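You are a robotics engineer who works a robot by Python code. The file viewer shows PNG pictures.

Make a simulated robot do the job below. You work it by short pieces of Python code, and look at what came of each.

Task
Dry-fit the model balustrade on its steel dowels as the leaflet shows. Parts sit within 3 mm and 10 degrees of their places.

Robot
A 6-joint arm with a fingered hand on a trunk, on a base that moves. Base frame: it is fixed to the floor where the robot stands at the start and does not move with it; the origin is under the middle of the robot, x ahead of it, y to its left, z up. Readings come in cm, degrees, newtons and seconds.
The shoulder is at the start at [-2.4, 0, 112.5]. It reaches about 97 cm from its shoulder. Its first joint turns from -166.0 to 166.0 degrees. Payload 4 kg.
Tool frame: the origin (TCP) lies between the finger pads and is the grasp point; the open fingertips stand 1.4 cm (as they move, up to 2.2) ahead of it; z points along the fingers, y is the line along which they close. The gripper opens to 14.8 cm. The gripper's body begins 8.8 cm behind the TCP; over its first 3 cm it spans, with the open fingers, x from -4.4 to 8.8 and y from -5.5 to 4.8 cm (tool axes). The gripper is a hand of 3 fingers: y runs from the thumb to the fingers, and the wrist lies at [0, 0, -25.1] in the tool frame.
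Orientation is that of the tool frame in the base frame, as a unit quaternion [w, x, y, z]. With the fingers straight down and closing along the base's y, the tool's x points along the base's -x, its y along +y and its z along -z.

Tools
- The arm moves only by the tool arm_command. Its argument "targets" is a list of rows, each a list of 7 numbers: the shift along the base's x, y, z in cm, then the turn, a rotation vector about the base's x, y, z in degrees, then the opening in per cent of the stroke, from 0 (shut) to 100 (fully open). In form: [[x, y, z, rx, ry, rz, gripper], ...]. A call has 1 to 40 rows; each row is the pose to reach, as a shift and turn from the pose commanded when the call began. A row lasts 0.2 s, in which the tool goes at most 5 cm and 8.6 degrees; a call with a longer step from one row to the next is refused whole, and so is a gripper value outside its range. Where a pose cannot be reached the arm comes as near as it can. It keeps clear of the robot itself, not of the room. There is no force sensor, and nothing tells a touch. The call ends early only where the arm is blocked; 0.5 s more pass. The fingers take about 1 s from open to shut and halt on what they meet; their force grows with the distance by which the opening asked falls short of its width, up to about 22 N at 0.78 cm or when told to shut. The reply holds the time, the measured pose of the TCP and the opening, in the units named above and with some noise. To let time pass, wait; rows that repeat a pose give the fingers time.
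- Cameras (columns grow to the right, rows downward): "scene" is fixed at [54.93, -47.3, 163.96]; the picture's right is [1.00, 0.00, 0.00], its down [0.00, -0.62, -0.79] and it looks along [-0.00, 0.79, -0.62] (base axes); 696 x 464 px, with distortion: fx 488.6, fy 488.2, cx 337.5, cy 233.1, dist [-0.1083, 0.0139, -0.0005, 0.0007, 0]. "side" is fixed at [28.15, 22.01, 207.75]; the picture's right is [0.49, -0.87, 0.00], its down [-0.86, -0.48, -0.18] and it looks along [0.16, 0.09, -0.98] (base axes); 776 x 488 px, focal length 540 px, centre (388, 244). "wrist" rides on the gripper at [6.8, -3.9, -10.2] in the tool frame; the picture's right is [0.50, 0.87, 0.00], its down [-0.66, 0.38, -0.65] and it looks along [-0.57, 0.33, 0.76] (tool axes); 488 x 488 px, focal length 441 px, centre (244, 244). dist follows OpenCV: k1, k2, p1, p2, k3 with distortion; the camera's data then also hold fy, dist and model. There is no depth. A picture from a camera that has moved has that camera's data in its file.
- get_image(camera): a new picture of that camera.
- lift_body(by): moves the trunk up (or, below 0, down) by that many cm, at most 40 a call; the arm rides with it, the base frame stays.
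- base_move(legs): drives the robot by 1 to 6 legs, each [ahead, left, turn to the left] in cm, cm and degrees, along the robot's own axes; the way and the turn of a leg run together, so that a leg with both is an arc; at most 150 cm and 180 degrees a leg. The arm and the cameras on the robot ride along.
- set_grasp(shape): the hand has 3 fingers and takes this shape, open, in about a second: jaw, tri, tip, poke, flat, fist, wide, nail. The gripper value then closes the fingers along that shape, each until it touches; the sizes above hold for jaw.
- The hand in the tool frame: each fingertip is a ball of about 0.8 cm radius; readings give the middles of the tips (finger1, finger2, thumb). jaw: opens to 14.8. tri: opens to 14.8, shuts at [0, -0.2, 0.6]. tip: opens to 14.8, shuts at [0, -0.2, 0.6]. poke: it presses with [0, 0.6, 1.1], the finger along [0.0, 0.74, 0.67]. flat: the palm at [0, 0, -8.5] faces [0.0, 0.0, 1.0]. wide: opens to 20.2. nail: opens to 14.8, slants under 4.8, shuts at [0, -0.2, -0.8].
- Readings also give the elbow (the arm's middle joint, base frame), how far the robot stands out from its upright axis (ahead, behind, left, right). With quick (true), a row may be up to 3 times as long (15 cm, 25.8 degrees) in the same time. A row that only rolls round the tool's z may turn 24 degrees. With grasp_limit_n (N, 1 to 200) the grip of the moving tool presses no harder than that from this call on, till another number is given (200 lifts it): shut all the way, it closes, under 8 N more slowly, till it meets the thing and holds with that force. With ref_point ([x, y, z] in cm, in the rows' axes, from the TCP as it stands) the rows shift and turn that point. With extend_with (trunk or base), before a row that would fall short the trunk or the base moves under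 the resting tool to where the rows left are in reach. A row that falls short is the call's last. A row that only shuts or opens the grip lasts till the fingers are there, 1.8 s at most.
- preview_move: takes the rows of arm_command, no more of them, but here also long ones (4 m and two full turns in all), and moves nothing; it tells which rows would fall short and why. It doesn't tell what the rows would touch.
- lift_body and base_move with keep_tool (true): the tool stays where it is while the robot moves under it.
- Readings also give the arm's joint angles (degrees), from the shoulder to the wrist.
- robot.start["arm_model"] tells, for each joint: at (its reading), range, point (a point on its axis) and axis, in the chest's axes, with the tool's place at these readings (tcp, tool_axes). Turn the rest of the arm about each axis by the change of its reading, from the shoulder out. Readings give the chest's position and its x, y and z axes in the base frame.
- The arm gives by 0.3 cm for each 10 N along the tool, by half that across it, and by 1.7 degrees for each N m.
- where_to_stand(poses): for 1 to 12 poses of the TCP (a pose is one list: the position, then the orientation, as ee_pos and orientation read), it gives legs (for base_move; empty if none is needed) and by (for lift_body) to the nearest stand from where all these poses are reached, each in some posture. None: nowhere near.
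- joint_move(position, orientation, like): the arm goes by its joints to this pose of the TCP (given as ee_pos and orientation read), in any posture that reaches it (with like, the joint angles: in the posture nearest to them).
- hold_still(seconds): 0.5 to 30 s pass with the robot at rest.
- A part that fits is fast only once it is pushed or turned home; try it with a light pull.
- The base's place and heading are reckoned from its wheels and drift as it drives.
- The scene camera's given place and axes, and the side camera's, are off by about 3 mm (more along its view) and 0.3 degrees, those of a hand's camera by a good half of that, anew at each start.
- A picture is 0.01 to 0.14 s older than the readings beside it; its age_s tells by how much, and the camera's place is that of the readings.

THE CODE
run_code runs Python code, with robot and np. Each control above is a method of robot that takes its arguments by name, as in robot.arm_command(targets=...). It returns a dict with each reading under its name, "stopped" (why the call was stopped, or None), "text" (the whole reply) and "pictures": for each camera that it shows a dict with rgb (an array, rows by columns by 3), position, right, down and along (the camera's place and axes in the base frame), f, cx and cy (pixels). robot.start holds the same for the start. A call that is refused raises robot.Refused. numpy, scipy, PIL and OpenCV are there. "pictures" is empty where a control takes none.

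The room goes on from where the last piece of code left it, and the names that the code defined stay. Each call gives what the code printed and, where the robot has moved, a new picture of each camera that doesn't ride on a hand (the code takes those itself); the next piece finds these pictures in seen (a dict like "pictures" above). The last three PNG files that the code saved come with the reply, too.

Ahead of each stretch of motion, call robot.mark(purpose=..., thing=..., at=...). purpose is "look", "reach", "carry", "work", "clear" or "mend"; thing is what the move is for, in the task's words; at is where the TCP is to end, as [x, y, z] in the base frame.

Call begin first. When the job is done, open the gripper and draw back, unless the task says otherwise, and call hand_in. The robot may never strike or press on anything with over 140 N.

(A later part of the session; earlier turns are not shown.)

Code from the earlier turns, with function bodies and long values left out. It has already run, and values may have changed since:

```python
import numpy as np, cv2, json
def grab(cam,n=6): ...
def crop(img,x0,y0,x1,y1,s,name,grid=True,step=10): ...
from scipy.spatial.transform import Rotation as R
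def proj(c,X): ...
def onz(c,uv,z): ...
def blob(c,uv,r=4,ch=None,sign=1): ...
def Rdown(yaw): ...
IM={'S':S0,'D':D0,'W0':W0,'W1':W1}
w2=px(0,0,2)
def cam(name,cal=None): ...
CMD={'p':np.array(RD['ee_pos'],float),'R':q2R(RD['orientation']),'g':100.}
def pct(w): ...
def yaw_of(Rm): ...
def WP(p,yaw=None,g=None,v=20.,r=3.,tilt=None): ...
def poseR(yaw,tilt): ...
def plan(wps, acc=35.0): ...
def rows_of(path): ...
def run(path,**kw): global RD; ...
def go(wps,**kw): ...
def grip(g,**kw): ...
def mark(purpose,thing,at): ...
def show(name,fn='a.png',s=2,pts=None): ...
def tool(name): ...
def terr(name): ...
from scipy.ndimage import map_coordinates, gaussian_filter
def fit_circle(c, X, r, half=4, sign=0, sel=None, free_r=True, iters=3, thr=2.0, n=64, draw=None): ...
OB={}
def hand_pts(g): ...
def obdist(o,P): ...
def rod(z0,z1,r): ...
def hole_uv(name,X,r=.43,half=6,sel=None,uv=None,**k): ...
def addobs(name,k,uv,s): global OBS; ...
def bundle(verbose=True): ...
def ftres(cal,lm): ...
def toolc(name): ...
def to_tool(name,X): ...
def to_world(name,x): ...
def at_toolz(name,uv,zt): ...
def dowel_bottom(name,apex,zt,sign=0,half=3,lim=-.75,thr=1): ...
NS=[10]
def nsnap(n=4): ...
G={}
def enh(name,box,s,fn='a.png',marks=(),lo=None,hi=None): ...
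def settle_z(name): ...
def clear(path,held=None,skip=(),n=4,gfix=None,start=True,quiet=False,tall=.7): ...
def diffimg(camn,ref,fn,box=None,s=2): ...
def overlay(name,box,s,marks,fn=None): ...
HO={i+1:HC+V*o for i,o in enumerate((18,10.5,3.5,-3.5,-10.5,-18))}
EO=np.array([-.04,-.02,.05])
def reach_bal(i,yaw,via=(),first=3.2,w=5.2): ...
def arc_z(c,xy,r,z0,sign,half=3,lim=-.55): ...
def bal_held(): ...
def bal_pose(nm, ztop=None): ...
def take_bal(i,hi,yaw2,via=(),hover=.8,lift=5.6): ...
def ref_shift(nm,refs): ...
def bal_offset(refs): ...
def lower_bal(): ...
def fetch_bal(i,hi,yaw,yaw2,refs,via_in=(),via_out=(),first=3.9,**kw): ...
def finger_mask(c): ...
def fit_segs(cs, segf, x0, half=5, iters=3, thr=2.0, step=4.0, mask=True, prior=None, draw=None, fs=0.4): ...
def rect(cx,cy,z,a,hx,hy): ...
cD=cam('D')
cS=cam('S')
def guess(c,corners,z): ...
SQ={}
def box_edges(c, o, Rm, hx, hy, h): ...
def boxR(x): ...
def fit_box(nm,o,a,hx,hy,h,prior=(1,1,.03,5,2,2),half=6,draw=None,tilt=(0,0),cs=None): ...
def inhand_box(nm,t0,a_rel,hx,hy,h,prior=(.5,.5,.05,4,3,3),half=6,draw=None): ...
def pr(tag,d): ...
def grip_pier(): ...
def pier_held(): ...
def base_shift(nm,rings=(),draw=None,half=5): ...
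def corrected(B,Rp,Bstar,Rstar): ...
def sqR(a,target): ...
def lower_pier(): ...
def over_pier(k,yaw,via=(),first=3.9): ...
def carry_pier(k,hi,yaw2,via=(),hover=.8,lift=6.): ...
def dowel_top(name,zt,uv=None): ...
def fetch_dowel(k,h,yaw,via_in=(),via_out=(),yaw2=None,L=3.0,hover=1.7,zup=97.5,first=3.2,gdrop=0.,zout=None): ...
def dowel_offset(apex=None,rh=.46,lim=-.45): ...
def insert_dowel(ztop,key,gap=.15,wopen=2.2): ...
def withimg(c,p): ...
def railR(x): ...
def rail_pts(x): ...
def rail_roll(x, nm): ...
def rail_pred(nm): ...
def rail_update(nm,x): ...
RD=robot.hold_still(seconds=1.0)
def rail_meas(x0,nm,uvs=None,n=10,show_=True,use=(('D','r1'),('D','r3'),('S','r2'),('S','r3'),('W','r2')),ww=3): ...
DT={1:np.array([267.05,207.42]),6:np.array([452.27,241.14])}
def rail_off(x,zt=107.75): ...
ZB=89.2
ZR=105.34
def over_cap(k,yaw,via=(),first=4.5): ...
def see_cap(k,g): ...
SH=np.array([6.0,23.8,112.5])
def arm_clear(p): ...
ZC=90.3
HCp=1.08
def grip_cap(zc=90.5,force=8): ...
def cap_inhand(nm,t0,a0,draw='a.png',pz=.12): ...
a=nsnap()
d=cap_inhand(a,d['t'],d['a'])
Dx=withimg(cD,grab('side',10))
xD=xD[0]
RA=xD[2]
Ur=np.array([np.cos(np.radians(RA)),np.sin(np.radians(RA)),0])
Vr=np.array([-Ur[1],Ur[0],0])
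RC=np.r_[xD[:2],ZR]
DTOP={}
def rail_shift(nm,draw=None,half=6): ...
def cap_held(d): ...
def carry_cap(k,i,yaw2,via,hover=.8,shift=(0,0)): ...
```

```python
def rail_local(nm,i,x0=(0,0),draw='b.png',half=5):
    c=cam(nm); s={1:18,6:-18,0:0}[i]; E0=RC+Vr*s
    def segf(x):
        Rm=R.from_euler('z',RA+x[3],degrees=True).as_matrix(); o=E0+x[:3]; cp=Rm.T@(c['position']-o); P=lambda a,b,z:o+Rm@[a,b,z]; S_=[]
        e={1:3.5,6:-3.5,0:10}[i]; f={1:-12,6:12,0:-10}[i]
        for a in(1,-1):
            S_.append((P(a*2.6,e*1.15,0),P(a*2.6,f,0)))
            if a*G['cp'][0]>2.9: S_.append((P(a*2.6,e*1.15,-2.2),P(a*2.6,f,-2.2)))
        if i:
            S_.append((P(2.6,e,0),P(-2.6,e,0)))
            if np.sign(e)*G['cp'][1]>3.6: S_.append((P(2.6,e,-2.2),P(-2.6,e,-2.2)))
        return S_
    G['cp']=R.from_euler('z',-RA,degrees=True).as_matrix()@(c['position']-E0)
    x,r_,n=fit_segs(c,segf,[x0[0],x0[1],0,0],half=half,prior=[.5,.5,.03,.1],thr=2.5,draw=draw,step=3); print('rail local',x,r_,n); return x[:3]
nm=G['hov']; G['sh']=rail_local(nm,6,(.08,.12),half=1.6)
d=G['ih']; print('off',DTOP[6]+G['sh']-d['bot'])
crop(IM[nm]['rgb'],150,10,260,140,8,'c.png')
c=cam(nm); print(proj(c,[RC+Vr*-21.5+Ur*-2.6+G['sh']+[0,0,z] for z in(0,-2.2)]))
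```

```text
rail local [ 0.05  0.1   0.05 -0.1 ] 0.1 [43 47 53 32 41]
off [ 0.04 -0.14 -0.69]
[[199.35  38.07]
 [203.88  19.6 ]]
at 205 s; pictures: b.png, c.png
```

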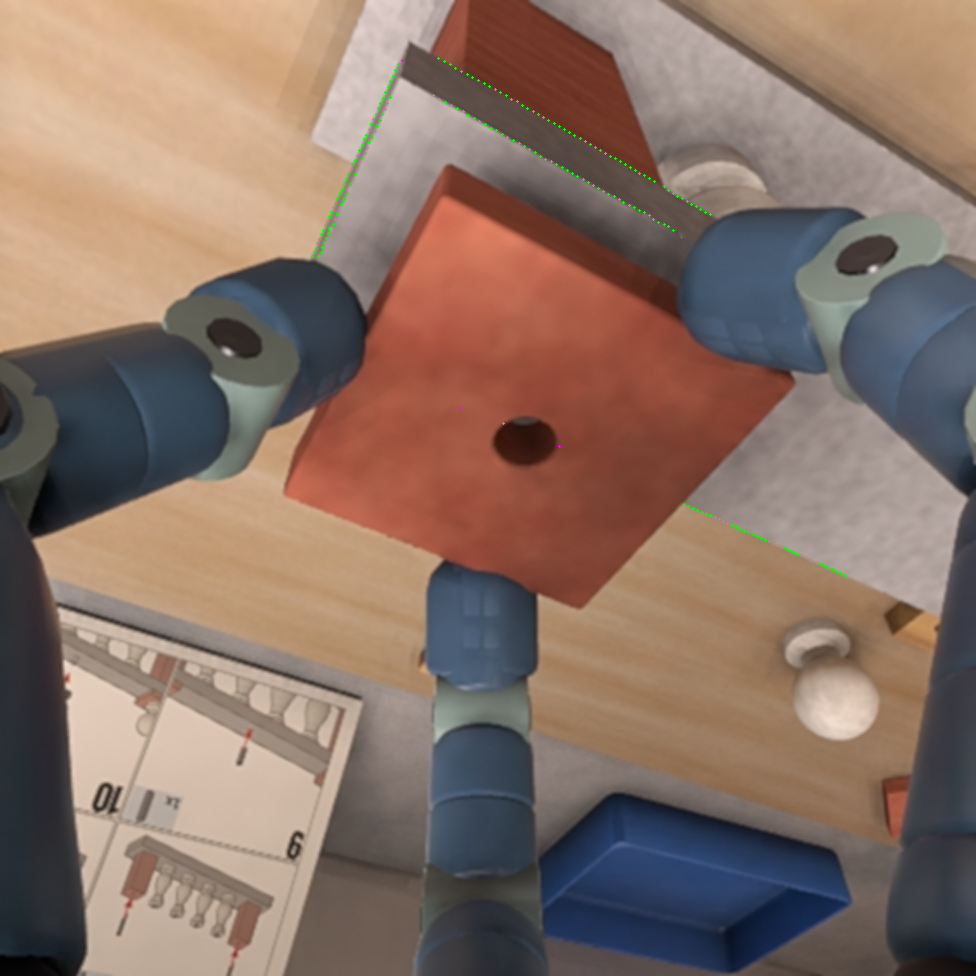

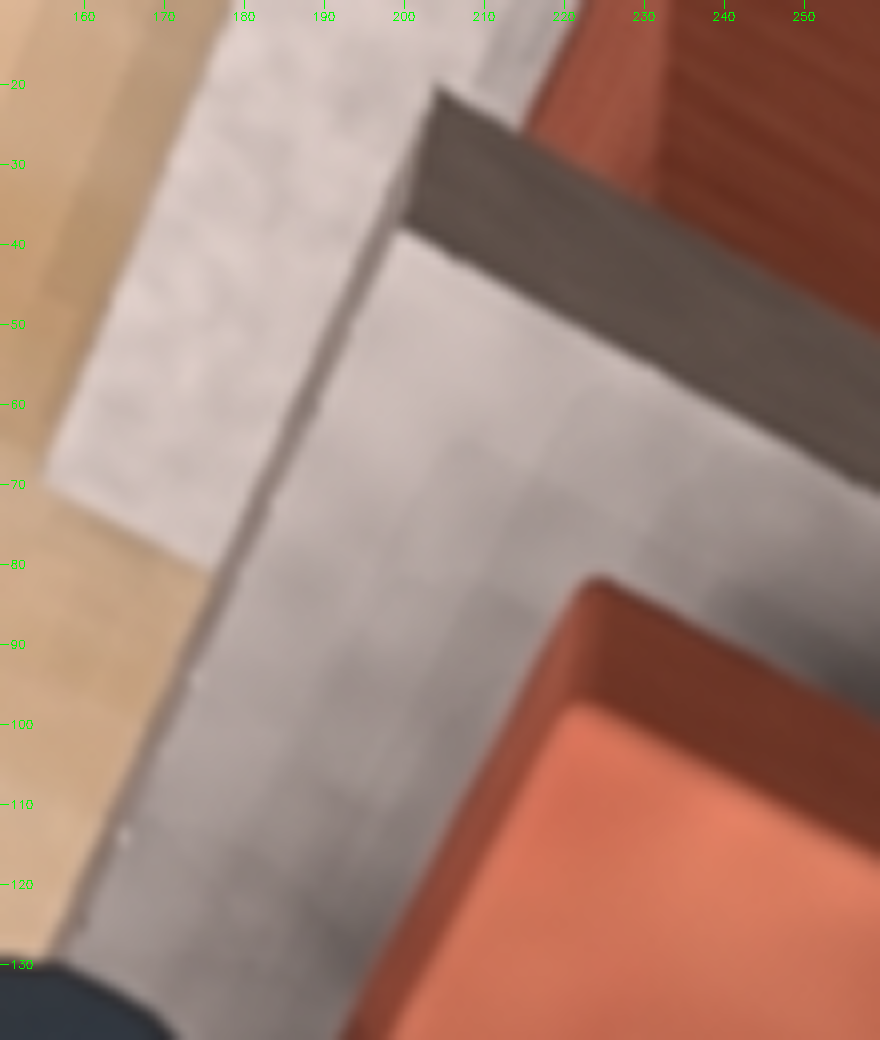

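```python
def lower_cap(gap=.08):
    d=G['ih']; i=G['hi']; tg=DTOP[i]+G['sh']; zr=ZR+G['sh'][2]
    x=d['x'].copy(); x[4:]*=.5
    p,y,tl=corrected(d['bot'],boxR(x),[tg[0],tg[1],zr+gap],sqR(d['x'][3],RA)); print(p,y,tl)
    go([WP(p+[0,0,2.6],yaw=y,tilt=tl,v=1.2,r=.05),WP(p+[0,0,1.9],v=1.5,r=.05),WP(p,v=2.5)])
    a=nsnap(); settle_z(a); show(a,'b.png',pts={}); d1=inhand_box(a,d['t'],d['a'],2.89,2.89,HCp,prior=(.3,.3,.12,4,3,3),half=6); pr('down',d1)
    if np.linalg.norm(d1['t']-d['t'])>.25 or np.abs(d1['x'][4:]).max()>2.5 or d1['q'][0]>.3: raise RuntimeError('rode up')
    mark('clear','cap',CMD['p']+[0,0,4.5]); grip(pct(8.6)); r=nsnap(); settle_z(r); d2=inhand_box(r,d1['t'],d1['a'],2.89,2.89,HCp,prior=(.3,.3,.12,4,3,3),half=7,draw='a.png'); pr('released',d2)
    print('top',d2['top'],'heading',(d2['x'][3]-RA+45)%90-45); G['rel']=r; G['cap%d'%i]=d2
    OB['balC%d'%i]=('box',DTOP[i][:2].copy(),RA,2.9,2.9,ZR+HCp)
lower_cap()
```

```text
[ 50.61  20.31 106.87] 17.446117624966174 [ 0.09 -0.48]
t 206.8 n 9 cmd [ 50.61  20.31 106.87] err [-0.07 -0.03  0.05] rot err [ 0.1   0.05 -0.2 ] w 5.43 q [19.9, 7.7, 0.0, 108.3, 3.3, 56.5, -114.6]
down top [0.04 0.7  0.35] bot [0.06 0.7  1.43] a_rel 0.91 tilt [-0.1   0.42] (0.09, array([33, 52, 42, 36, 42, 31]))
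t 208.0 n 1 cmd [ 50.61  20.31 106.87] err [-0.09 -0.03  0.09] rot err [ 0.1   0.05 -0.2 ] w 8.7 q [19.9, 7.7, 0.0, 108.3, 3.3, 56.5, -114.6]
released top [0.05 0.72 0.41] bot [0.05 0.72 1.49] a_rel 1.07 tilt [0.05 0.04] (0.09, array([53, 52, 66, 54, 63, 55]))
top [ 50.36  20.95 106.49] heading -0.1544887012777707
at 208 s; pictures: scene, side, b.png, a.png
```

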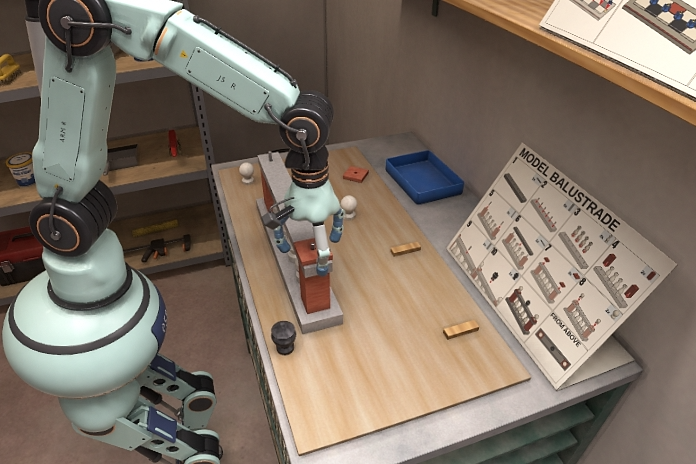

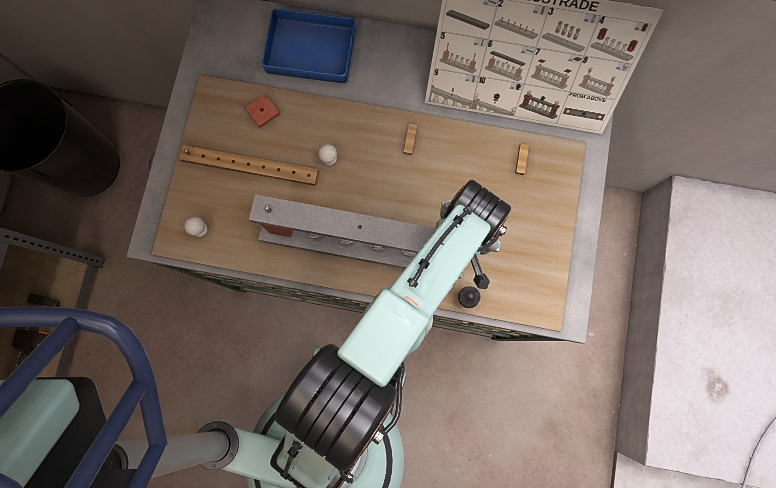

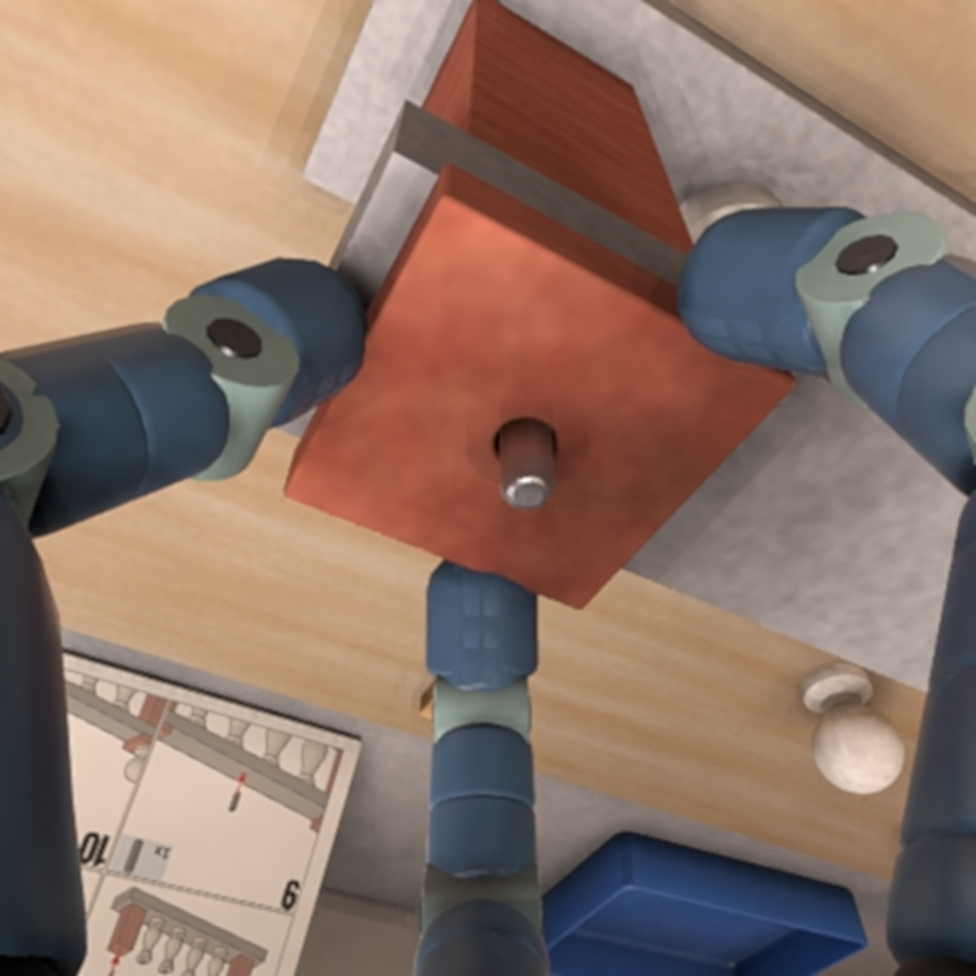

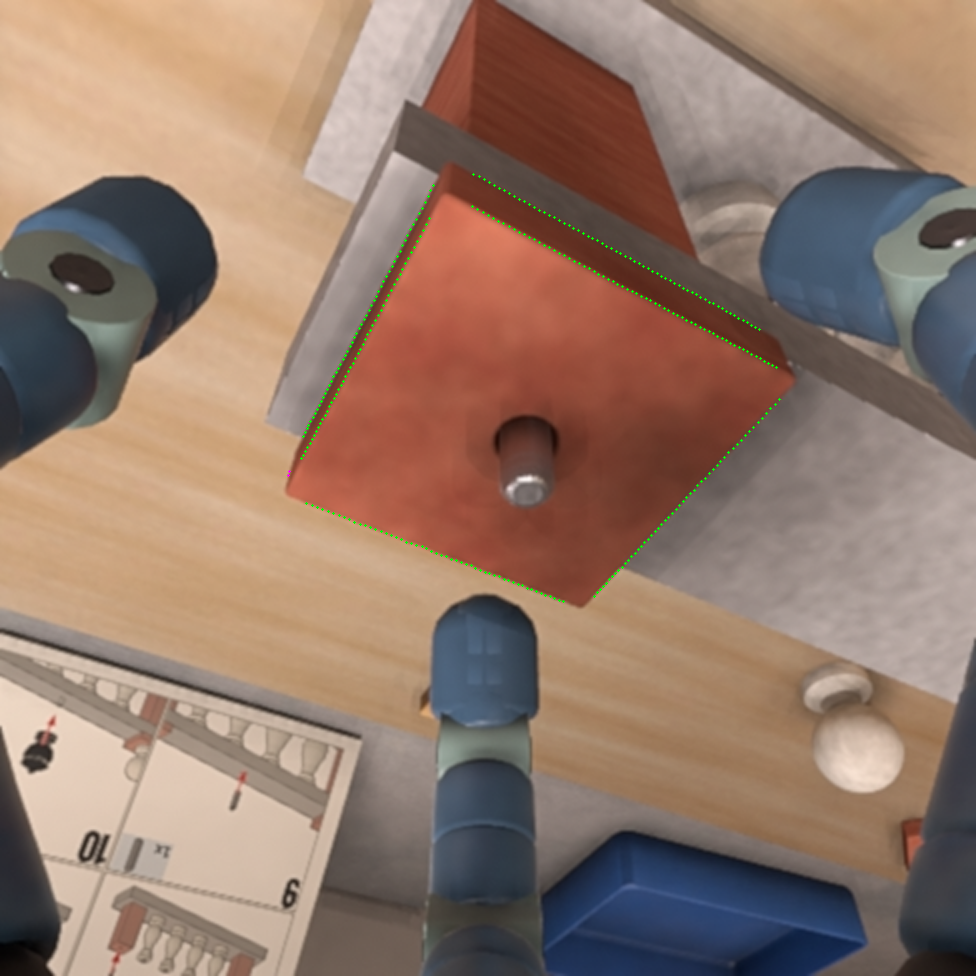

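```python
mark('reach','cap',[59.92,73.86,90.6])
path=plan([WP(CMD['p']+[0,0,4.8],v=10,r=1.5),WP([58,36,110.5],r=7,yaw=0),WP([60.5,55,103],yaw=-23.5,tilt=(0,0))])
if clear(path,n=4,tall=.2)<0: raise RuntimeError('path')
run(path); b0=np.array(RD['robot x, y, heading'])
RD=robot.base_move(legs=[[-1.4,14.0,0.0]]); print(RD['text']); b1=np.array(RD['robot x, y, heading'])
dRz=R.from_euler('z',b1[2]-b0[2],degrees=True).as_matrix()
CMD['p']=dRz@(CMD['p']-np.r_[b0[:2],0])+np.r_[b1[:2],0]; CMD['yaw']+=b1[2]-b0[2]; CMD['R']=poseR(CMD['yaw'],CMD['tilt']); print(CMD['p'],np.array(RD['ee_pos'])-CMD['p'])
SH=dRz@(SH-np.r_[b0[:2],0])+np.r_[b1[:2],0]
a=nsnap(); settle_z(a); show(a,'a.png')
```

```text
clear: hand-balC6 0.5@0, hand-balRail 1.0@0, hand-balP6 2.9@0, hand-L6 3.5@0
t 211.2 n 14 cmd [ 60.5  55.  103. ] err [0.02 0.04 0.02] rot err [-0.51  0.34  0.32] w 8.67 q [-16.6, 37.6, 0.0, 65.1, -2.5, 70.5, -35.3]
t: 213.4
ee_pos: [55.66, 68.39, 103.03]
orientation: [-0.002, 0.201, 0.98, -0.004]
width: 8.67
shape: jaw
fingertips: [[4.54, 2.63, 0.6], [-4.52, 2.61, 0.6], [-0.02, -5.14, 0.57]]
joint angles: [-16.5, 37.4, 0.0, 65.4, -2.4, 70.3, -35.4]
elbow: [27.09, 50.76, 136.32]
trunk travel left (down, up): [-27.5, 4.2]
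robot x, y, heading: [3.34, 37.49, 14.4]
stands out: [65.8, 27.8, 35.3, 26.0]
chest position: [-1.54, 36.43, 112.81]
chest axes: [[0.9613, 0.2417, -0.1322], [-0.2439, 0.9698, -0.0004], [0.1281, 0.0327, 0.9912]]
[ 55.38  68.41 103.  ] [ 0.28 -0.02  0.03]
at 213 s; pictures: scene, side, a.png
```

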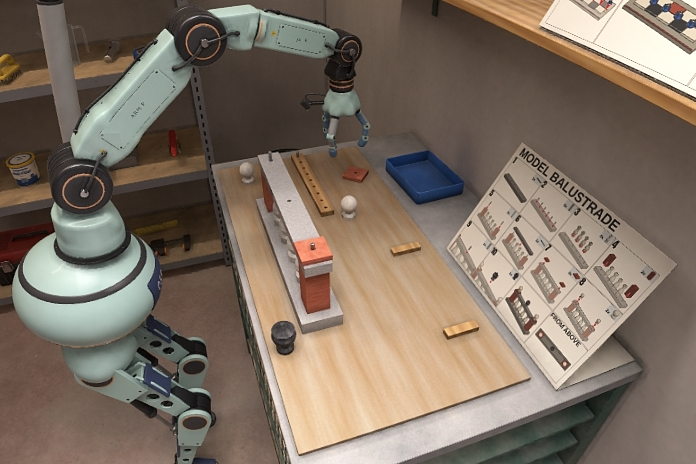

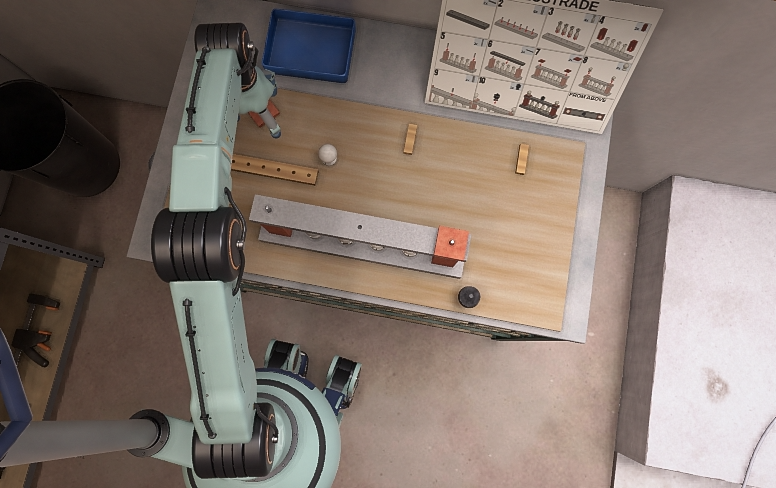

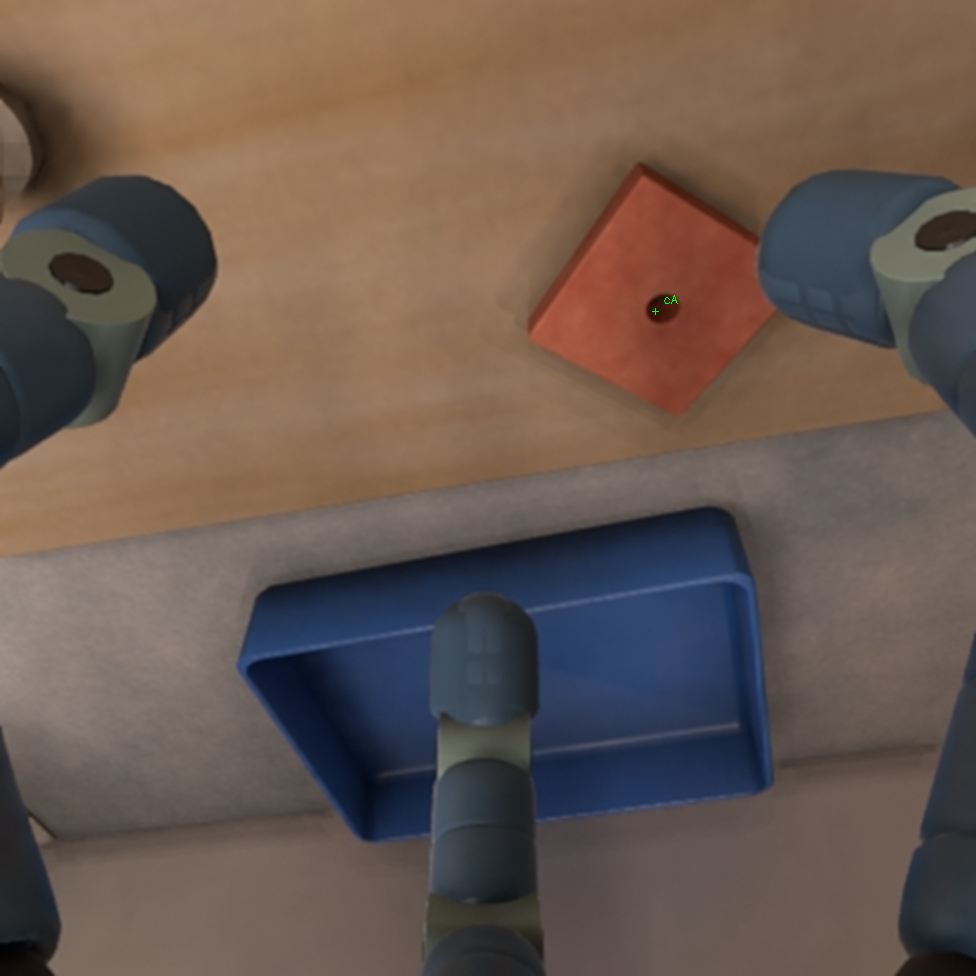

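```python
print(tool(a)[0],RD['ee_pos'],yaw_of(tool(a)[1]))
CMD['p']=(tool(a)[0]+np.array(RD['ee_pos']))/2-np.array([0,0,.02]); CMD['p'][2]=103.; CMD['yaw']=-23.5; CMD['R']=poseR(-23.5,(0,0))
o=hole_uv(a,np.r_[SQ['cA'][:2],ZC],half=6,uv=w2(662,308),r=.48); print(o[1:]); SQ['cA'][:2]=o[1][:2]; OB['cA']=('box',SQ['cA'][:2].copy(),SQ['cA'][2],2.9,2.9,ZC)
yaw=-23.5; g=np.array([*SQ['cA'][:2],ZB+1.4])-EO-Rdown(yaw)@[0,.1,0]
path=plan([WP(g+[0,0,6.],yaw=yaw,g=pct(8.6),r=2.5,v=14),WP(g+[0,0,2.8],v=8)]); clear(path); print(arm_clear(g))
pv=robot.preview_move(targets=rows_of(np.vstack([path,np.r_[g,yaw,0,0,50]]))); print(pv['text'][:100])
if 'every row' in pv['text']:
    mark('reach','cap',g); run(path); see_cap('cA',g); print(terr(G['ov']))
```

```text
[ 55.66  68.45 102.89] [55.66, 68.39, 103.03] -23.171887081423034
(array([59.85, 74.08, 90.3 ]), np.float64(0.47923023737620035), np.float64(0.005260207928664786), 64)
clear: hand-cA 2.0@7, hand-tray 2.2@7, hand-board 2.7@7, hand-rack 7.2@7
(array([ 31.3,  56. , 124.1]), [(np.float64(7.1), 'L1'), (np.float64(8.1), 'balRail')])
every row is in reach
fingertips at the last pose, as now bent (base frame): [[56.7, 78.1, 90.0], [6
t 215.1 n 7 cmd [59.85 74.01 93.35] err [-0.04 -0.02  0.18] rot err [-0.4   0.32  0.32] w 8.67 q [-18.5, 56.7, 0.0, 44.1, -2.6, 72.5, -33.5]
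cap [59.83 74.05 66.3   2.88  1.08] 0.09 [48 59 56 53 48 17] [0.01 0.04 3.13]
hole (array([59.84, 74.05, 90.3 ]), np.float64(0.48765478486085584), np.float64(0.0046852743167376835), 64)
(array([-0.01,  0.01,  0.13]), array([-0.3 ,  0.31,  0.3 ]))
at 215 s; pictures: scene, side, a.png
```

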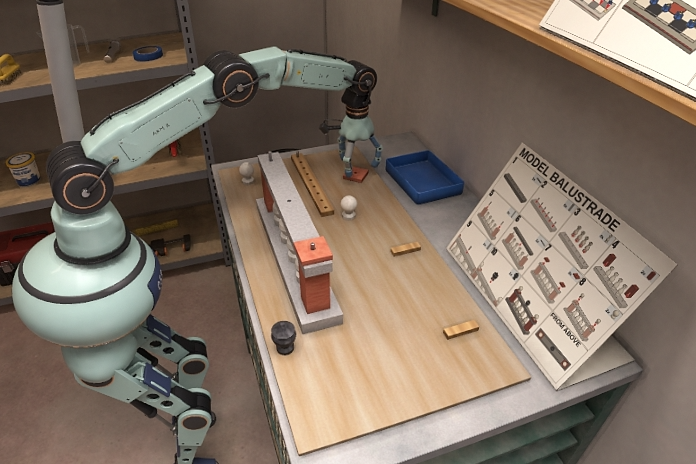

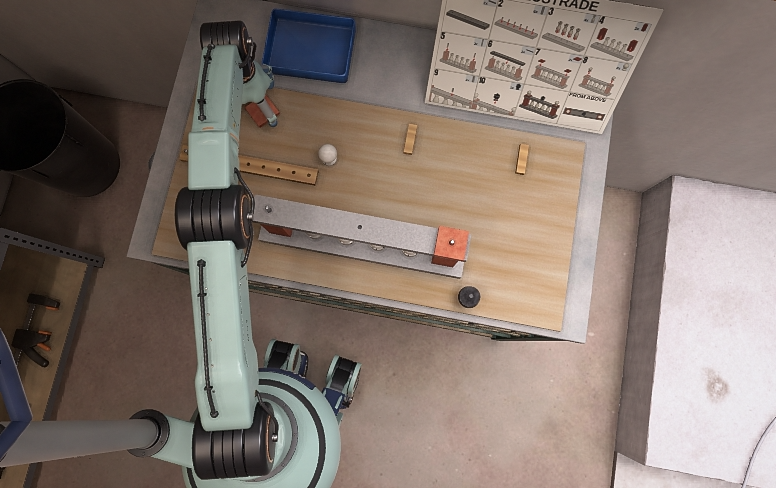

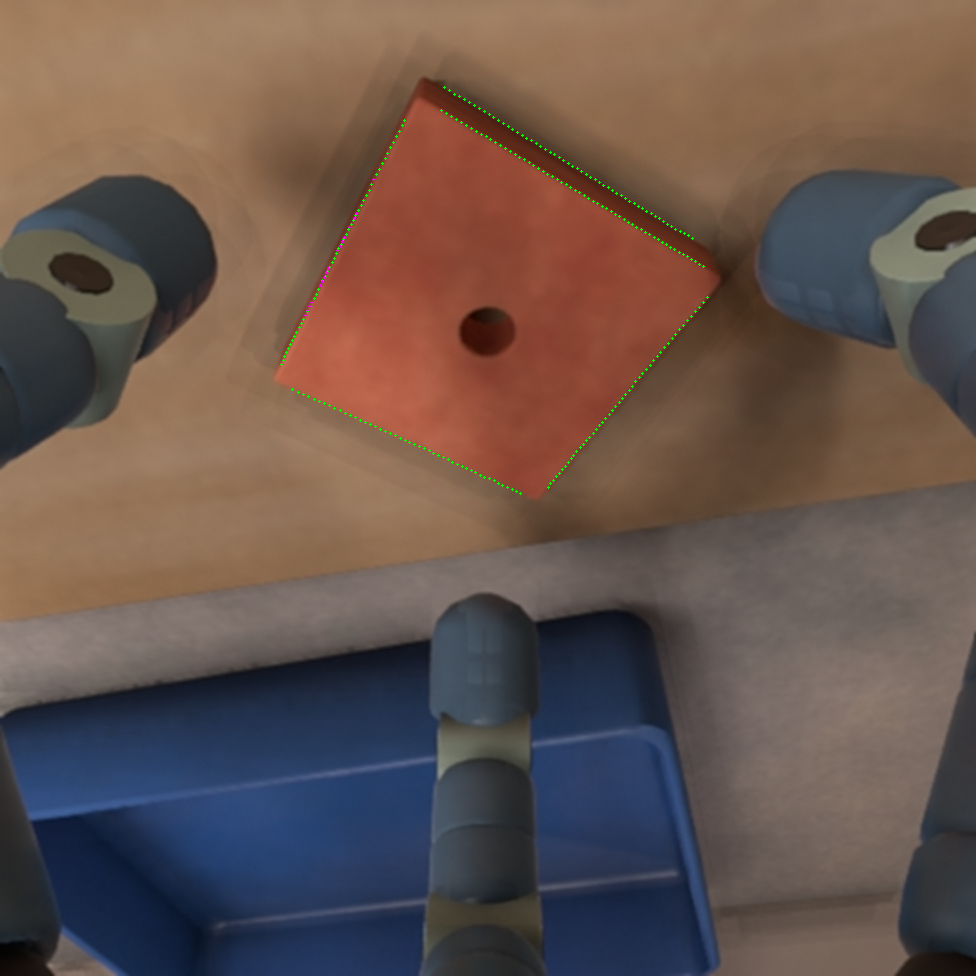

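```python
def grip_cap(zc=90.5,force=8):
    a=G['ov']; dxy=(np.r_[G['x'][:2],90.35]-to_world(a,[-.05,.25,0]))[:2]; g=G['g'].copy(); g[2]=zc
    if np.linalg.norm(dxy)>.6: raise RuntimeError('off')
    go([WP(g+np.r_[dxy,1.6],v=6,r=.3),WP(g+np.r_[dxy,.5],v=3,r=.1),WP(g+np.r_[dxy,0],v=1.5)])
    zt=CMD['p'][2]+EO[2]-ZC; a=nsnap(); print(terr(a)[0],RD['fingertips']); settle_z(a); d0=inhand_box(a,[-.05,.25,zt],0,2.89,2.89,HCp,prior=(.5,.5,.1,4,.3,.3),half=8,draw='b.png'); pr('before',d0)
    if np.linalg.norm(d0['t'][:2]-[0,.25])>.4: raise RuntimeError('off')
    grip(0,grasp_limit_n=force); a=nsnap(); settle_z(a); d1=cap_inhand(a,[0,.6,d0['t'][2]],1); pr('gripped',d1); print(RD['fingertips']); G['ih']=d1
print(G['g'],G['x'])
grip_cap(zc=90.42)
```

```text
[59.85 74.01 90.55] [59.83 74.05 66.3   2.88  1.08]
t 216.3 n 5 cmd [59.7  73.83 90.42] err [-0.05 -0.15  0.23] rot err [-0.09  0.14  0.32] w 8.62 q [-18.3, 57.7, 0.0, 46.8, -2.7, 68.6, -33.5]
[ 0.05 -0.07  0.34] [[4.54, 2.63, 0.6], [-4.33, 2.61, 0.6], [-0.02, -5.14, 0.57]]
before top [-0.06  0.3   0.38] bot [-0.07  0.31  1.46] a_rel -0.42 tilt [ 0.17 -0.23] (0.11, array([54, 52, 67, 57, 63, 39]))
t 217.8 n 1 cmd [59.7  73.83 90.42] err [-0.1  -0.17  0.22] rot err [-0.22  0.05  0.18] w 6.28 q [-18.4, 57.6, 0.0, 46.9, -2.7, 68.5, -33.4]
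hole [-0.13  0.38  0.38] 0.49
gripped top [-0.11  0.38  0.38] bot [-0.12  0.38  1.46] a_rel -0.33 tilt [-0.01 -0.03] (0.1, array([53, 52, 67, 43, 59, 30]))
[[3.93, 2.3, 0.53], [-4.34, 2.47, 0.65], [-0.07, -3.16, 0.57]]
at 218 s; pictures: scene, side, b.png, a.png
```

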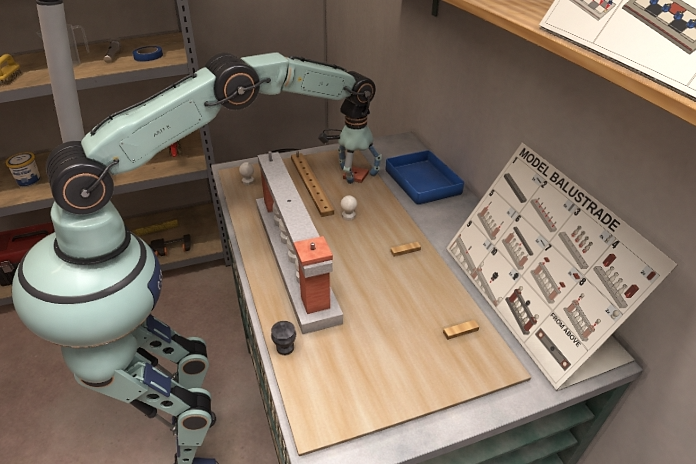

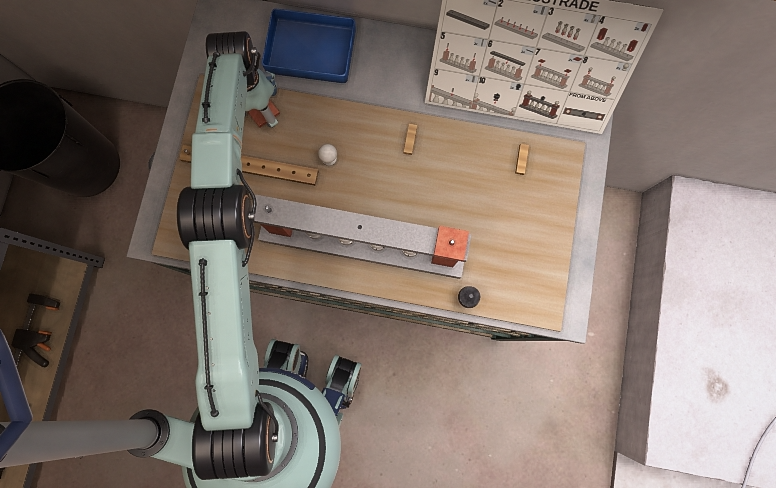

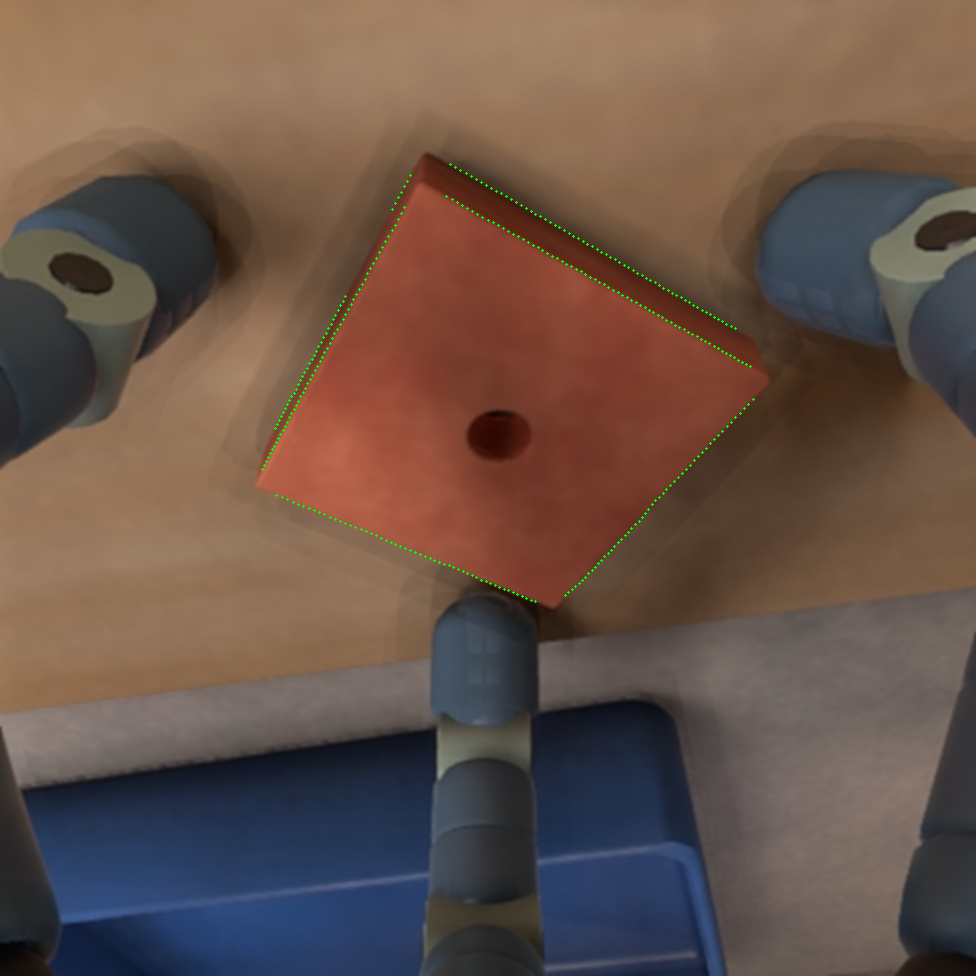

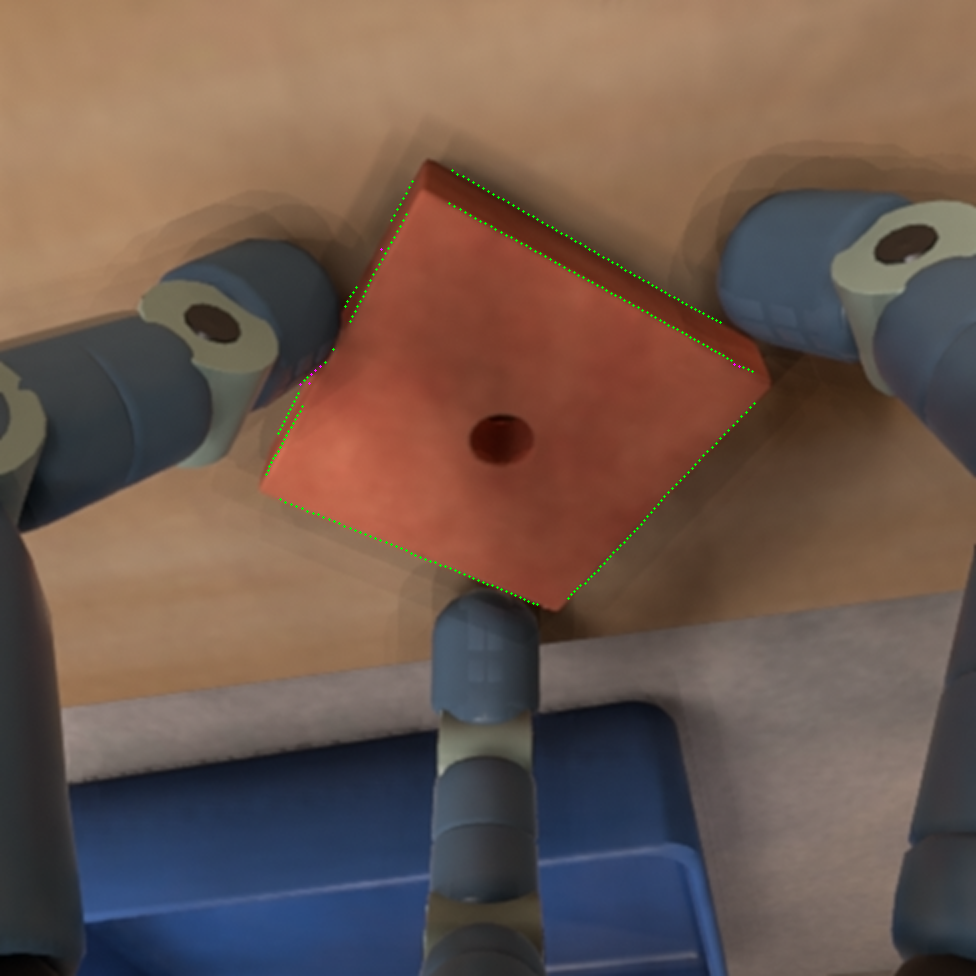

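```python
mark('carry','cap',[38.8,55.0,106.8])
go([WP(CMD['p']+[0,0,.16],v=.8)])
a=nsnap(); settle_z(a); print(RD['fingertips'],RD.get('opening'),terr(a)[0])
d=cap_inhand(a,[-.05,.5,.38],0); pr('now',d)
print([k for k in IM[a].keys()] if isinstance(IM[a],dict) else type(IM[a]))
```

```text
t 218.4 n 1 cmd [59.7  73.83 90.58] err [ 0.01 -0.14  0.06] rot err [-0.31  0.18  0.32] w 5.41 q [-18.4, 57.7, 0.0, 46.7, -2.7, 68.6, -33.4]
[[3.27, 1.91, 0.52], [-3.68, 2.13, 0.53], [0.0, -2.48, 0.44]] None [-0.07  0.15  0.03]
hole [-0.26  0.96  0.38] 0.495
now top [-0.21  0.93  0.3 ] bot [-0.21  0.93  1.38] a_rel -1.34 tilt [-0.42  0.18] (0.1, array([32, 51, 40, 38, 36, 28]))
['position', 'right', 'down', 'along', 'f', 'cx', 'cy', 'age_s', 'rgb', 'f32', 'rd', 'cmd']
at 218 s; pictures: scene, side, a.png
```

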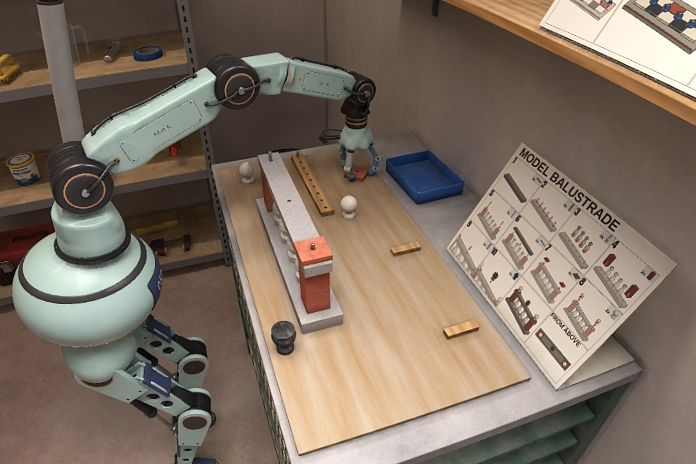

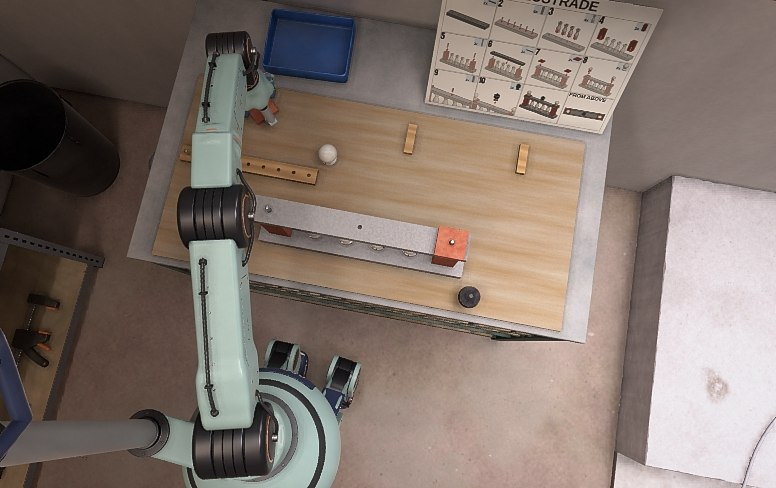

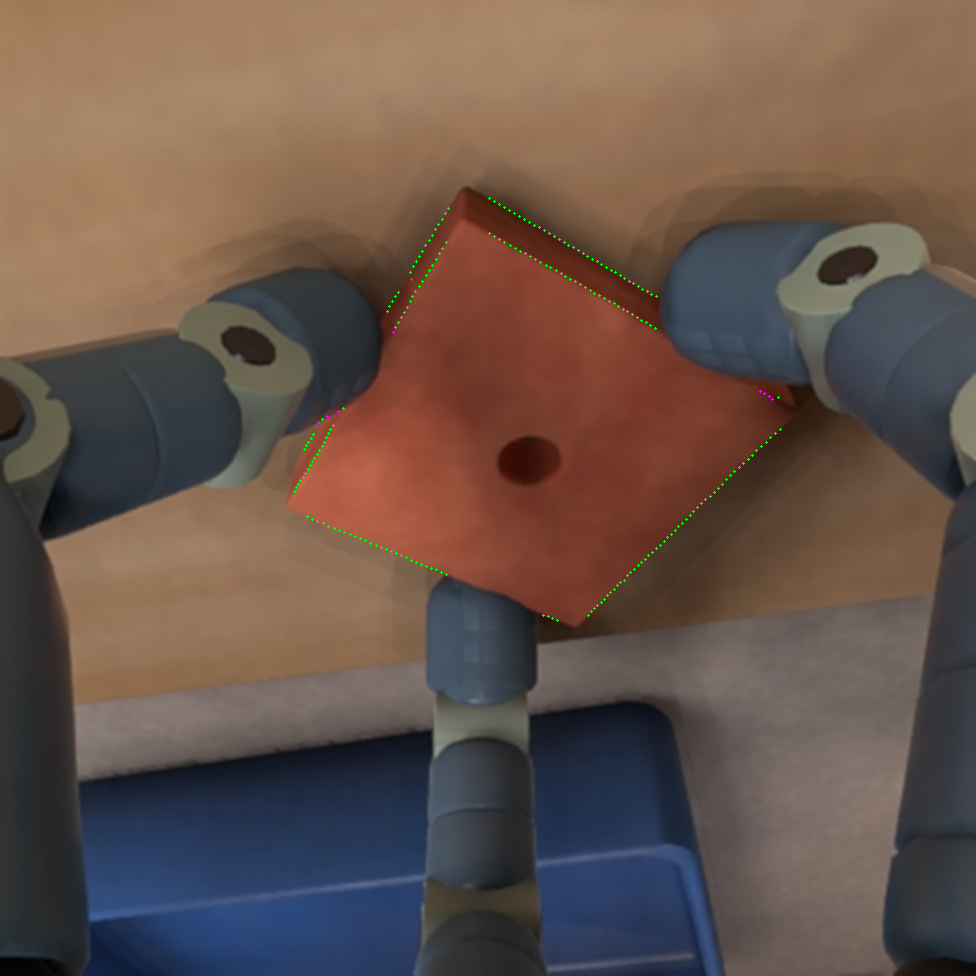

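```python
for k in list(IM.keys())[-16:]:
    try: print(k,IM[k]['rd']['fingertips'],np.round(IM[k]['cmd']['p'],2))
    except Exception as e: print(k,e)
go([WP(CMD['p']+[0,0,1.],v=2.,r=.2),WP(CMD['p']+[0,0,2.6],v=5)])
a=nsnap(); settle_z(a); print(RD['fingertips'],terr(a)[0])
d=cap_inhand(a,d['t'],d['a']); pr('lifted',d); G['ih']=d
```

```text
W85 [[1.21, 1.09, 0.32], [-1.58, 1.04, 0.26], [0.01, -5.11, 0.6]] [ 46.48  38.57 108.67]
W86 [[1.21, 1.09, 0.32], [-1.58, 1.04, 0.26], [0.01, -5.11, 0.6]] [ 46.54  38.67 104.92]
W87 [[1.21, 1.09, 0.32], [-1.58, 1.04, 0.26], [0.01, -5.11, 0.6]] [ 46.54  38.67 104.7 ]
W88 [[5.55, 3.32, 0.65], [-5.62, 3.29, 0.56], [0.05, -6.62, 0.56]] [ 46.54  38.67 104.7 ]
W89 [[4.45, 2.46, 0.63], [-4.4, 2.52, 0.58], [0.01, -5.04, 0.64]] [69.59  4.62 93.35]
W90 [[4.45, 2.46, 0.63], [-4.4, 2.52, 0.58], [0.01, -5.04, 0.64]] [69.67  4.61 90.5 ]
W91 [[3.57, 2.04, 0.48], [-3.3, 1.92, 0.52], [0.0, -2.76, 0.51]] [69.67  4.61 90.5 ]
W92 [[3.57, 2.04, 0.48], [-3.44, 1.91, 0.5], [0.0, -2.76, 0.51]] [69.47  4.71 93.1 ]
W93 [[3.53, 1.99, 0.55], [-3.42, 1.89, 0.64], [0.0, -2.76, 0.51]] [ 50.58  20.46 109.89]
W94 [[3.53, 1.99, 0.55], [-3.42, 1.89, 0.64], [0.0, -2.76, 0.51]] [ 50.61  20.31 106.87]
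W95 [[4.54, 2.63, 0.6], [-4.52, 2.61, 0.6], [-0.02, -5.14, 0.57]] [ 50.61  20.31 106.87]
W96 [[4.54, 2.63, 0.6], [-4.52, 2.61, 0.6], [-0.02, -5.14, 0.57]] [ 55.38  68.41 103.  ]
W97 [[4.54, 2.63, 0.6], [-4.52, 2.61, 0.6], [-0.02, -5.14, 0.57]] [59.85 74.01 93.35]
W98 [[4.54, 2.63, 0.6], [-4.33, 2.61, 0.6], [-0.02, -5.14, 0.57]] [59.7  73.83 90.42]
W99 [[3.93, 2.3, 0.53], [-4.34, 2.47, 0.65], [-0.07, -3.16, 0.57]] [59.7  73.83 90.42]
W100 [[3.27, 1.91, 0.52], [-3.68, 2.13, 0.53], [0.0, -2.48, 0.44]] [59.7  73.83 90.58]
t 219.7 n 5 cmd [59.7  73.83 93.18] err [0.03 0.04 0.11] rot err [-0.31  0.18  0.32] w 5.33 q [-18.5, 56.1, 0.0, 45.7, -2.6, 71.3, -33.5]
[[3.23, 1.84, 0.51], [-3.68, 2.13, 0.53], [0.0, -2.48, 0.44]] [-0.01  0.02  0.02]
hole [-0.17  0.97  0.3 ] 0.487
lifted top [-0.17  0.99  0.31] bot [-0.17  0.98  1.39] a_rel -0.61 tilt [-0.69  0.64] (0.1, array([31, 50, 36, 38, 35, 30]))
at 220 s; pictures: scene, side, a.png
```

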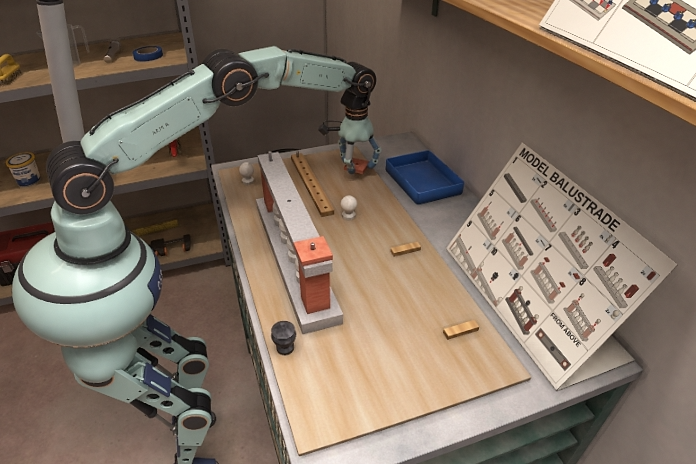

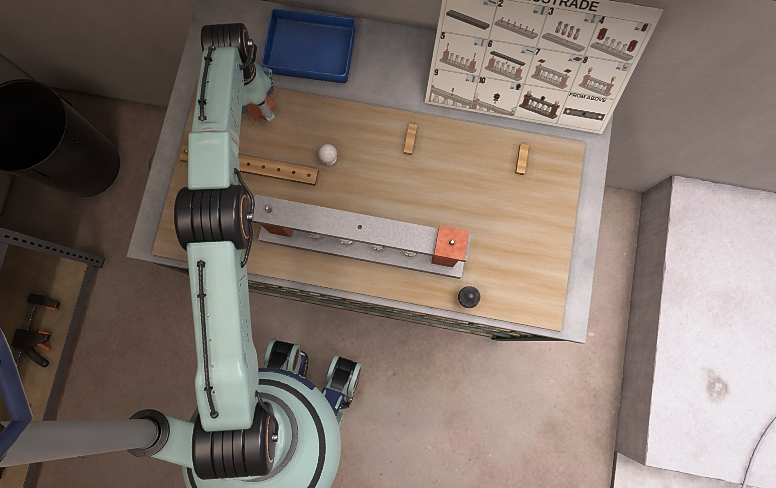

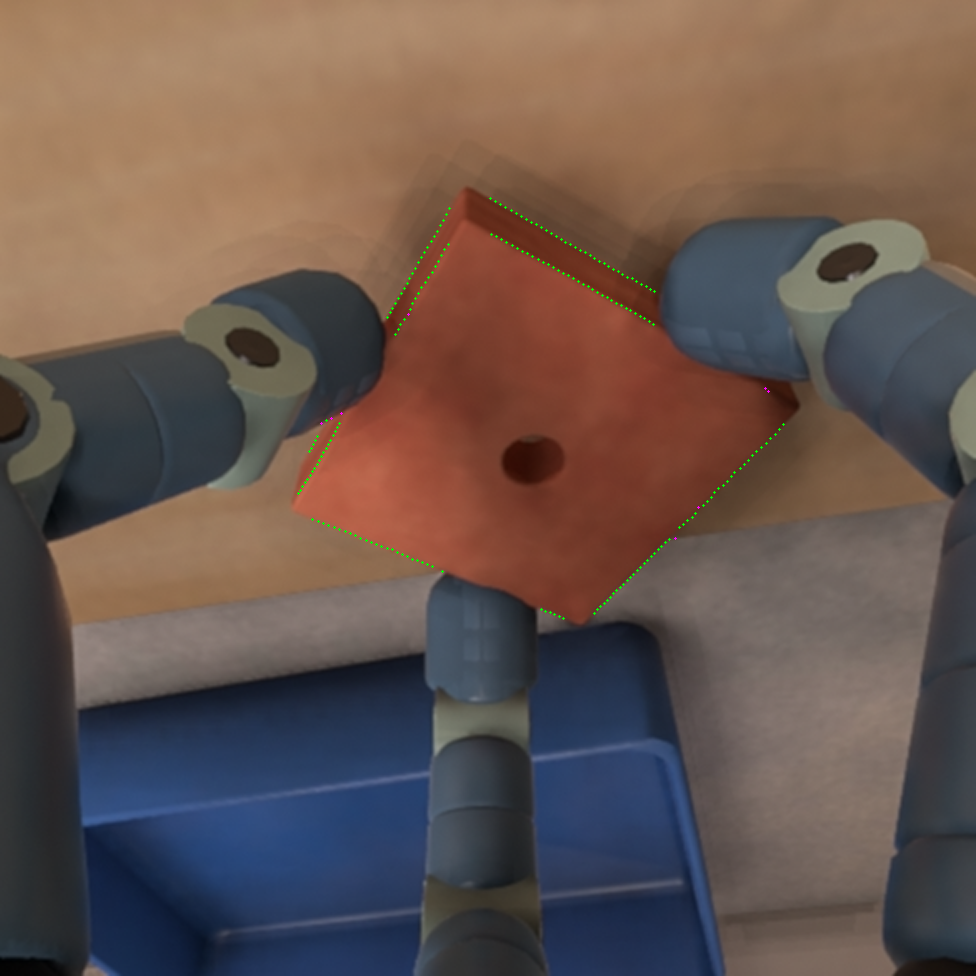

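```python
def carry_cap(k,i,yaw2,via,hover=.8,shift=(0,0)):
    d=G['ih']; OB.pop(k,None); G['hi']=i; yaw2=yaw2-d['a']
    off=Rdown(yaw2)@np.r_[d['b'][:2],0]; tg=DTOP[i]+np.r_[shift,0]; q=np.array([tg[0]-off[0],tg[1]-off[1],107.75+hover+d['b'][2]])-EO
    path=plan(list(via)+[WP(q+[0,0,1.6],yaw=yaw2,v=14,r=1.8),WP(q,v=5)],acc=22)
    if clear(path,cap_held(d),skip=['board'],gfix=pct(6),n=5)<0: raise RuntimeError('path')
    mark('carry','cap',[q[0],q[1],ZR+d['b'][2]]); run(path)
    nm=G['hov']=nsnap(6); settle_z(nm); d=cap_inhand(nm,d['t'],d['a']); pr('hover',d); G['ih']=d
    G['sh']=rail_local(nm,i,shift,half=5)
carry_cap('cA',1,RA-90,via=[WP([52,66.5,110.5],yaw=-48,v=16,r=7)],shift=(-.08,.2))
```

```text
clear: held-L1 0.7@16, hand-L1 2.2@16, hand-balRail 3.1@16, held-balRail 3.1@16, hand-tray 3.3@0
t 223.4 n 16 cmd [ 37.77  55.03 109.89] err [-0.2  -0.21  0.08] rot err [-0.08  0.48  0.29] w 5.18 q [-13.0, 0.3, 0.0, 112.5, -1.8, 60.1, 8.5]
hole [-0.18  1.08  0.3 ] 0.48
hover top [-0.19  1.11  0.36] bot [-0.19  1.1   1.44] a_rel -0.4 tilt [-0.13  0.55] (0.06, array([32, 50, 37, 38, 34, 28]))
rail local [-0.07  0.12  0.03 -0.23] 0.12 [22 77 48 43 43]
at 223 s; pictures: scene, side, a.png, b.png
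```

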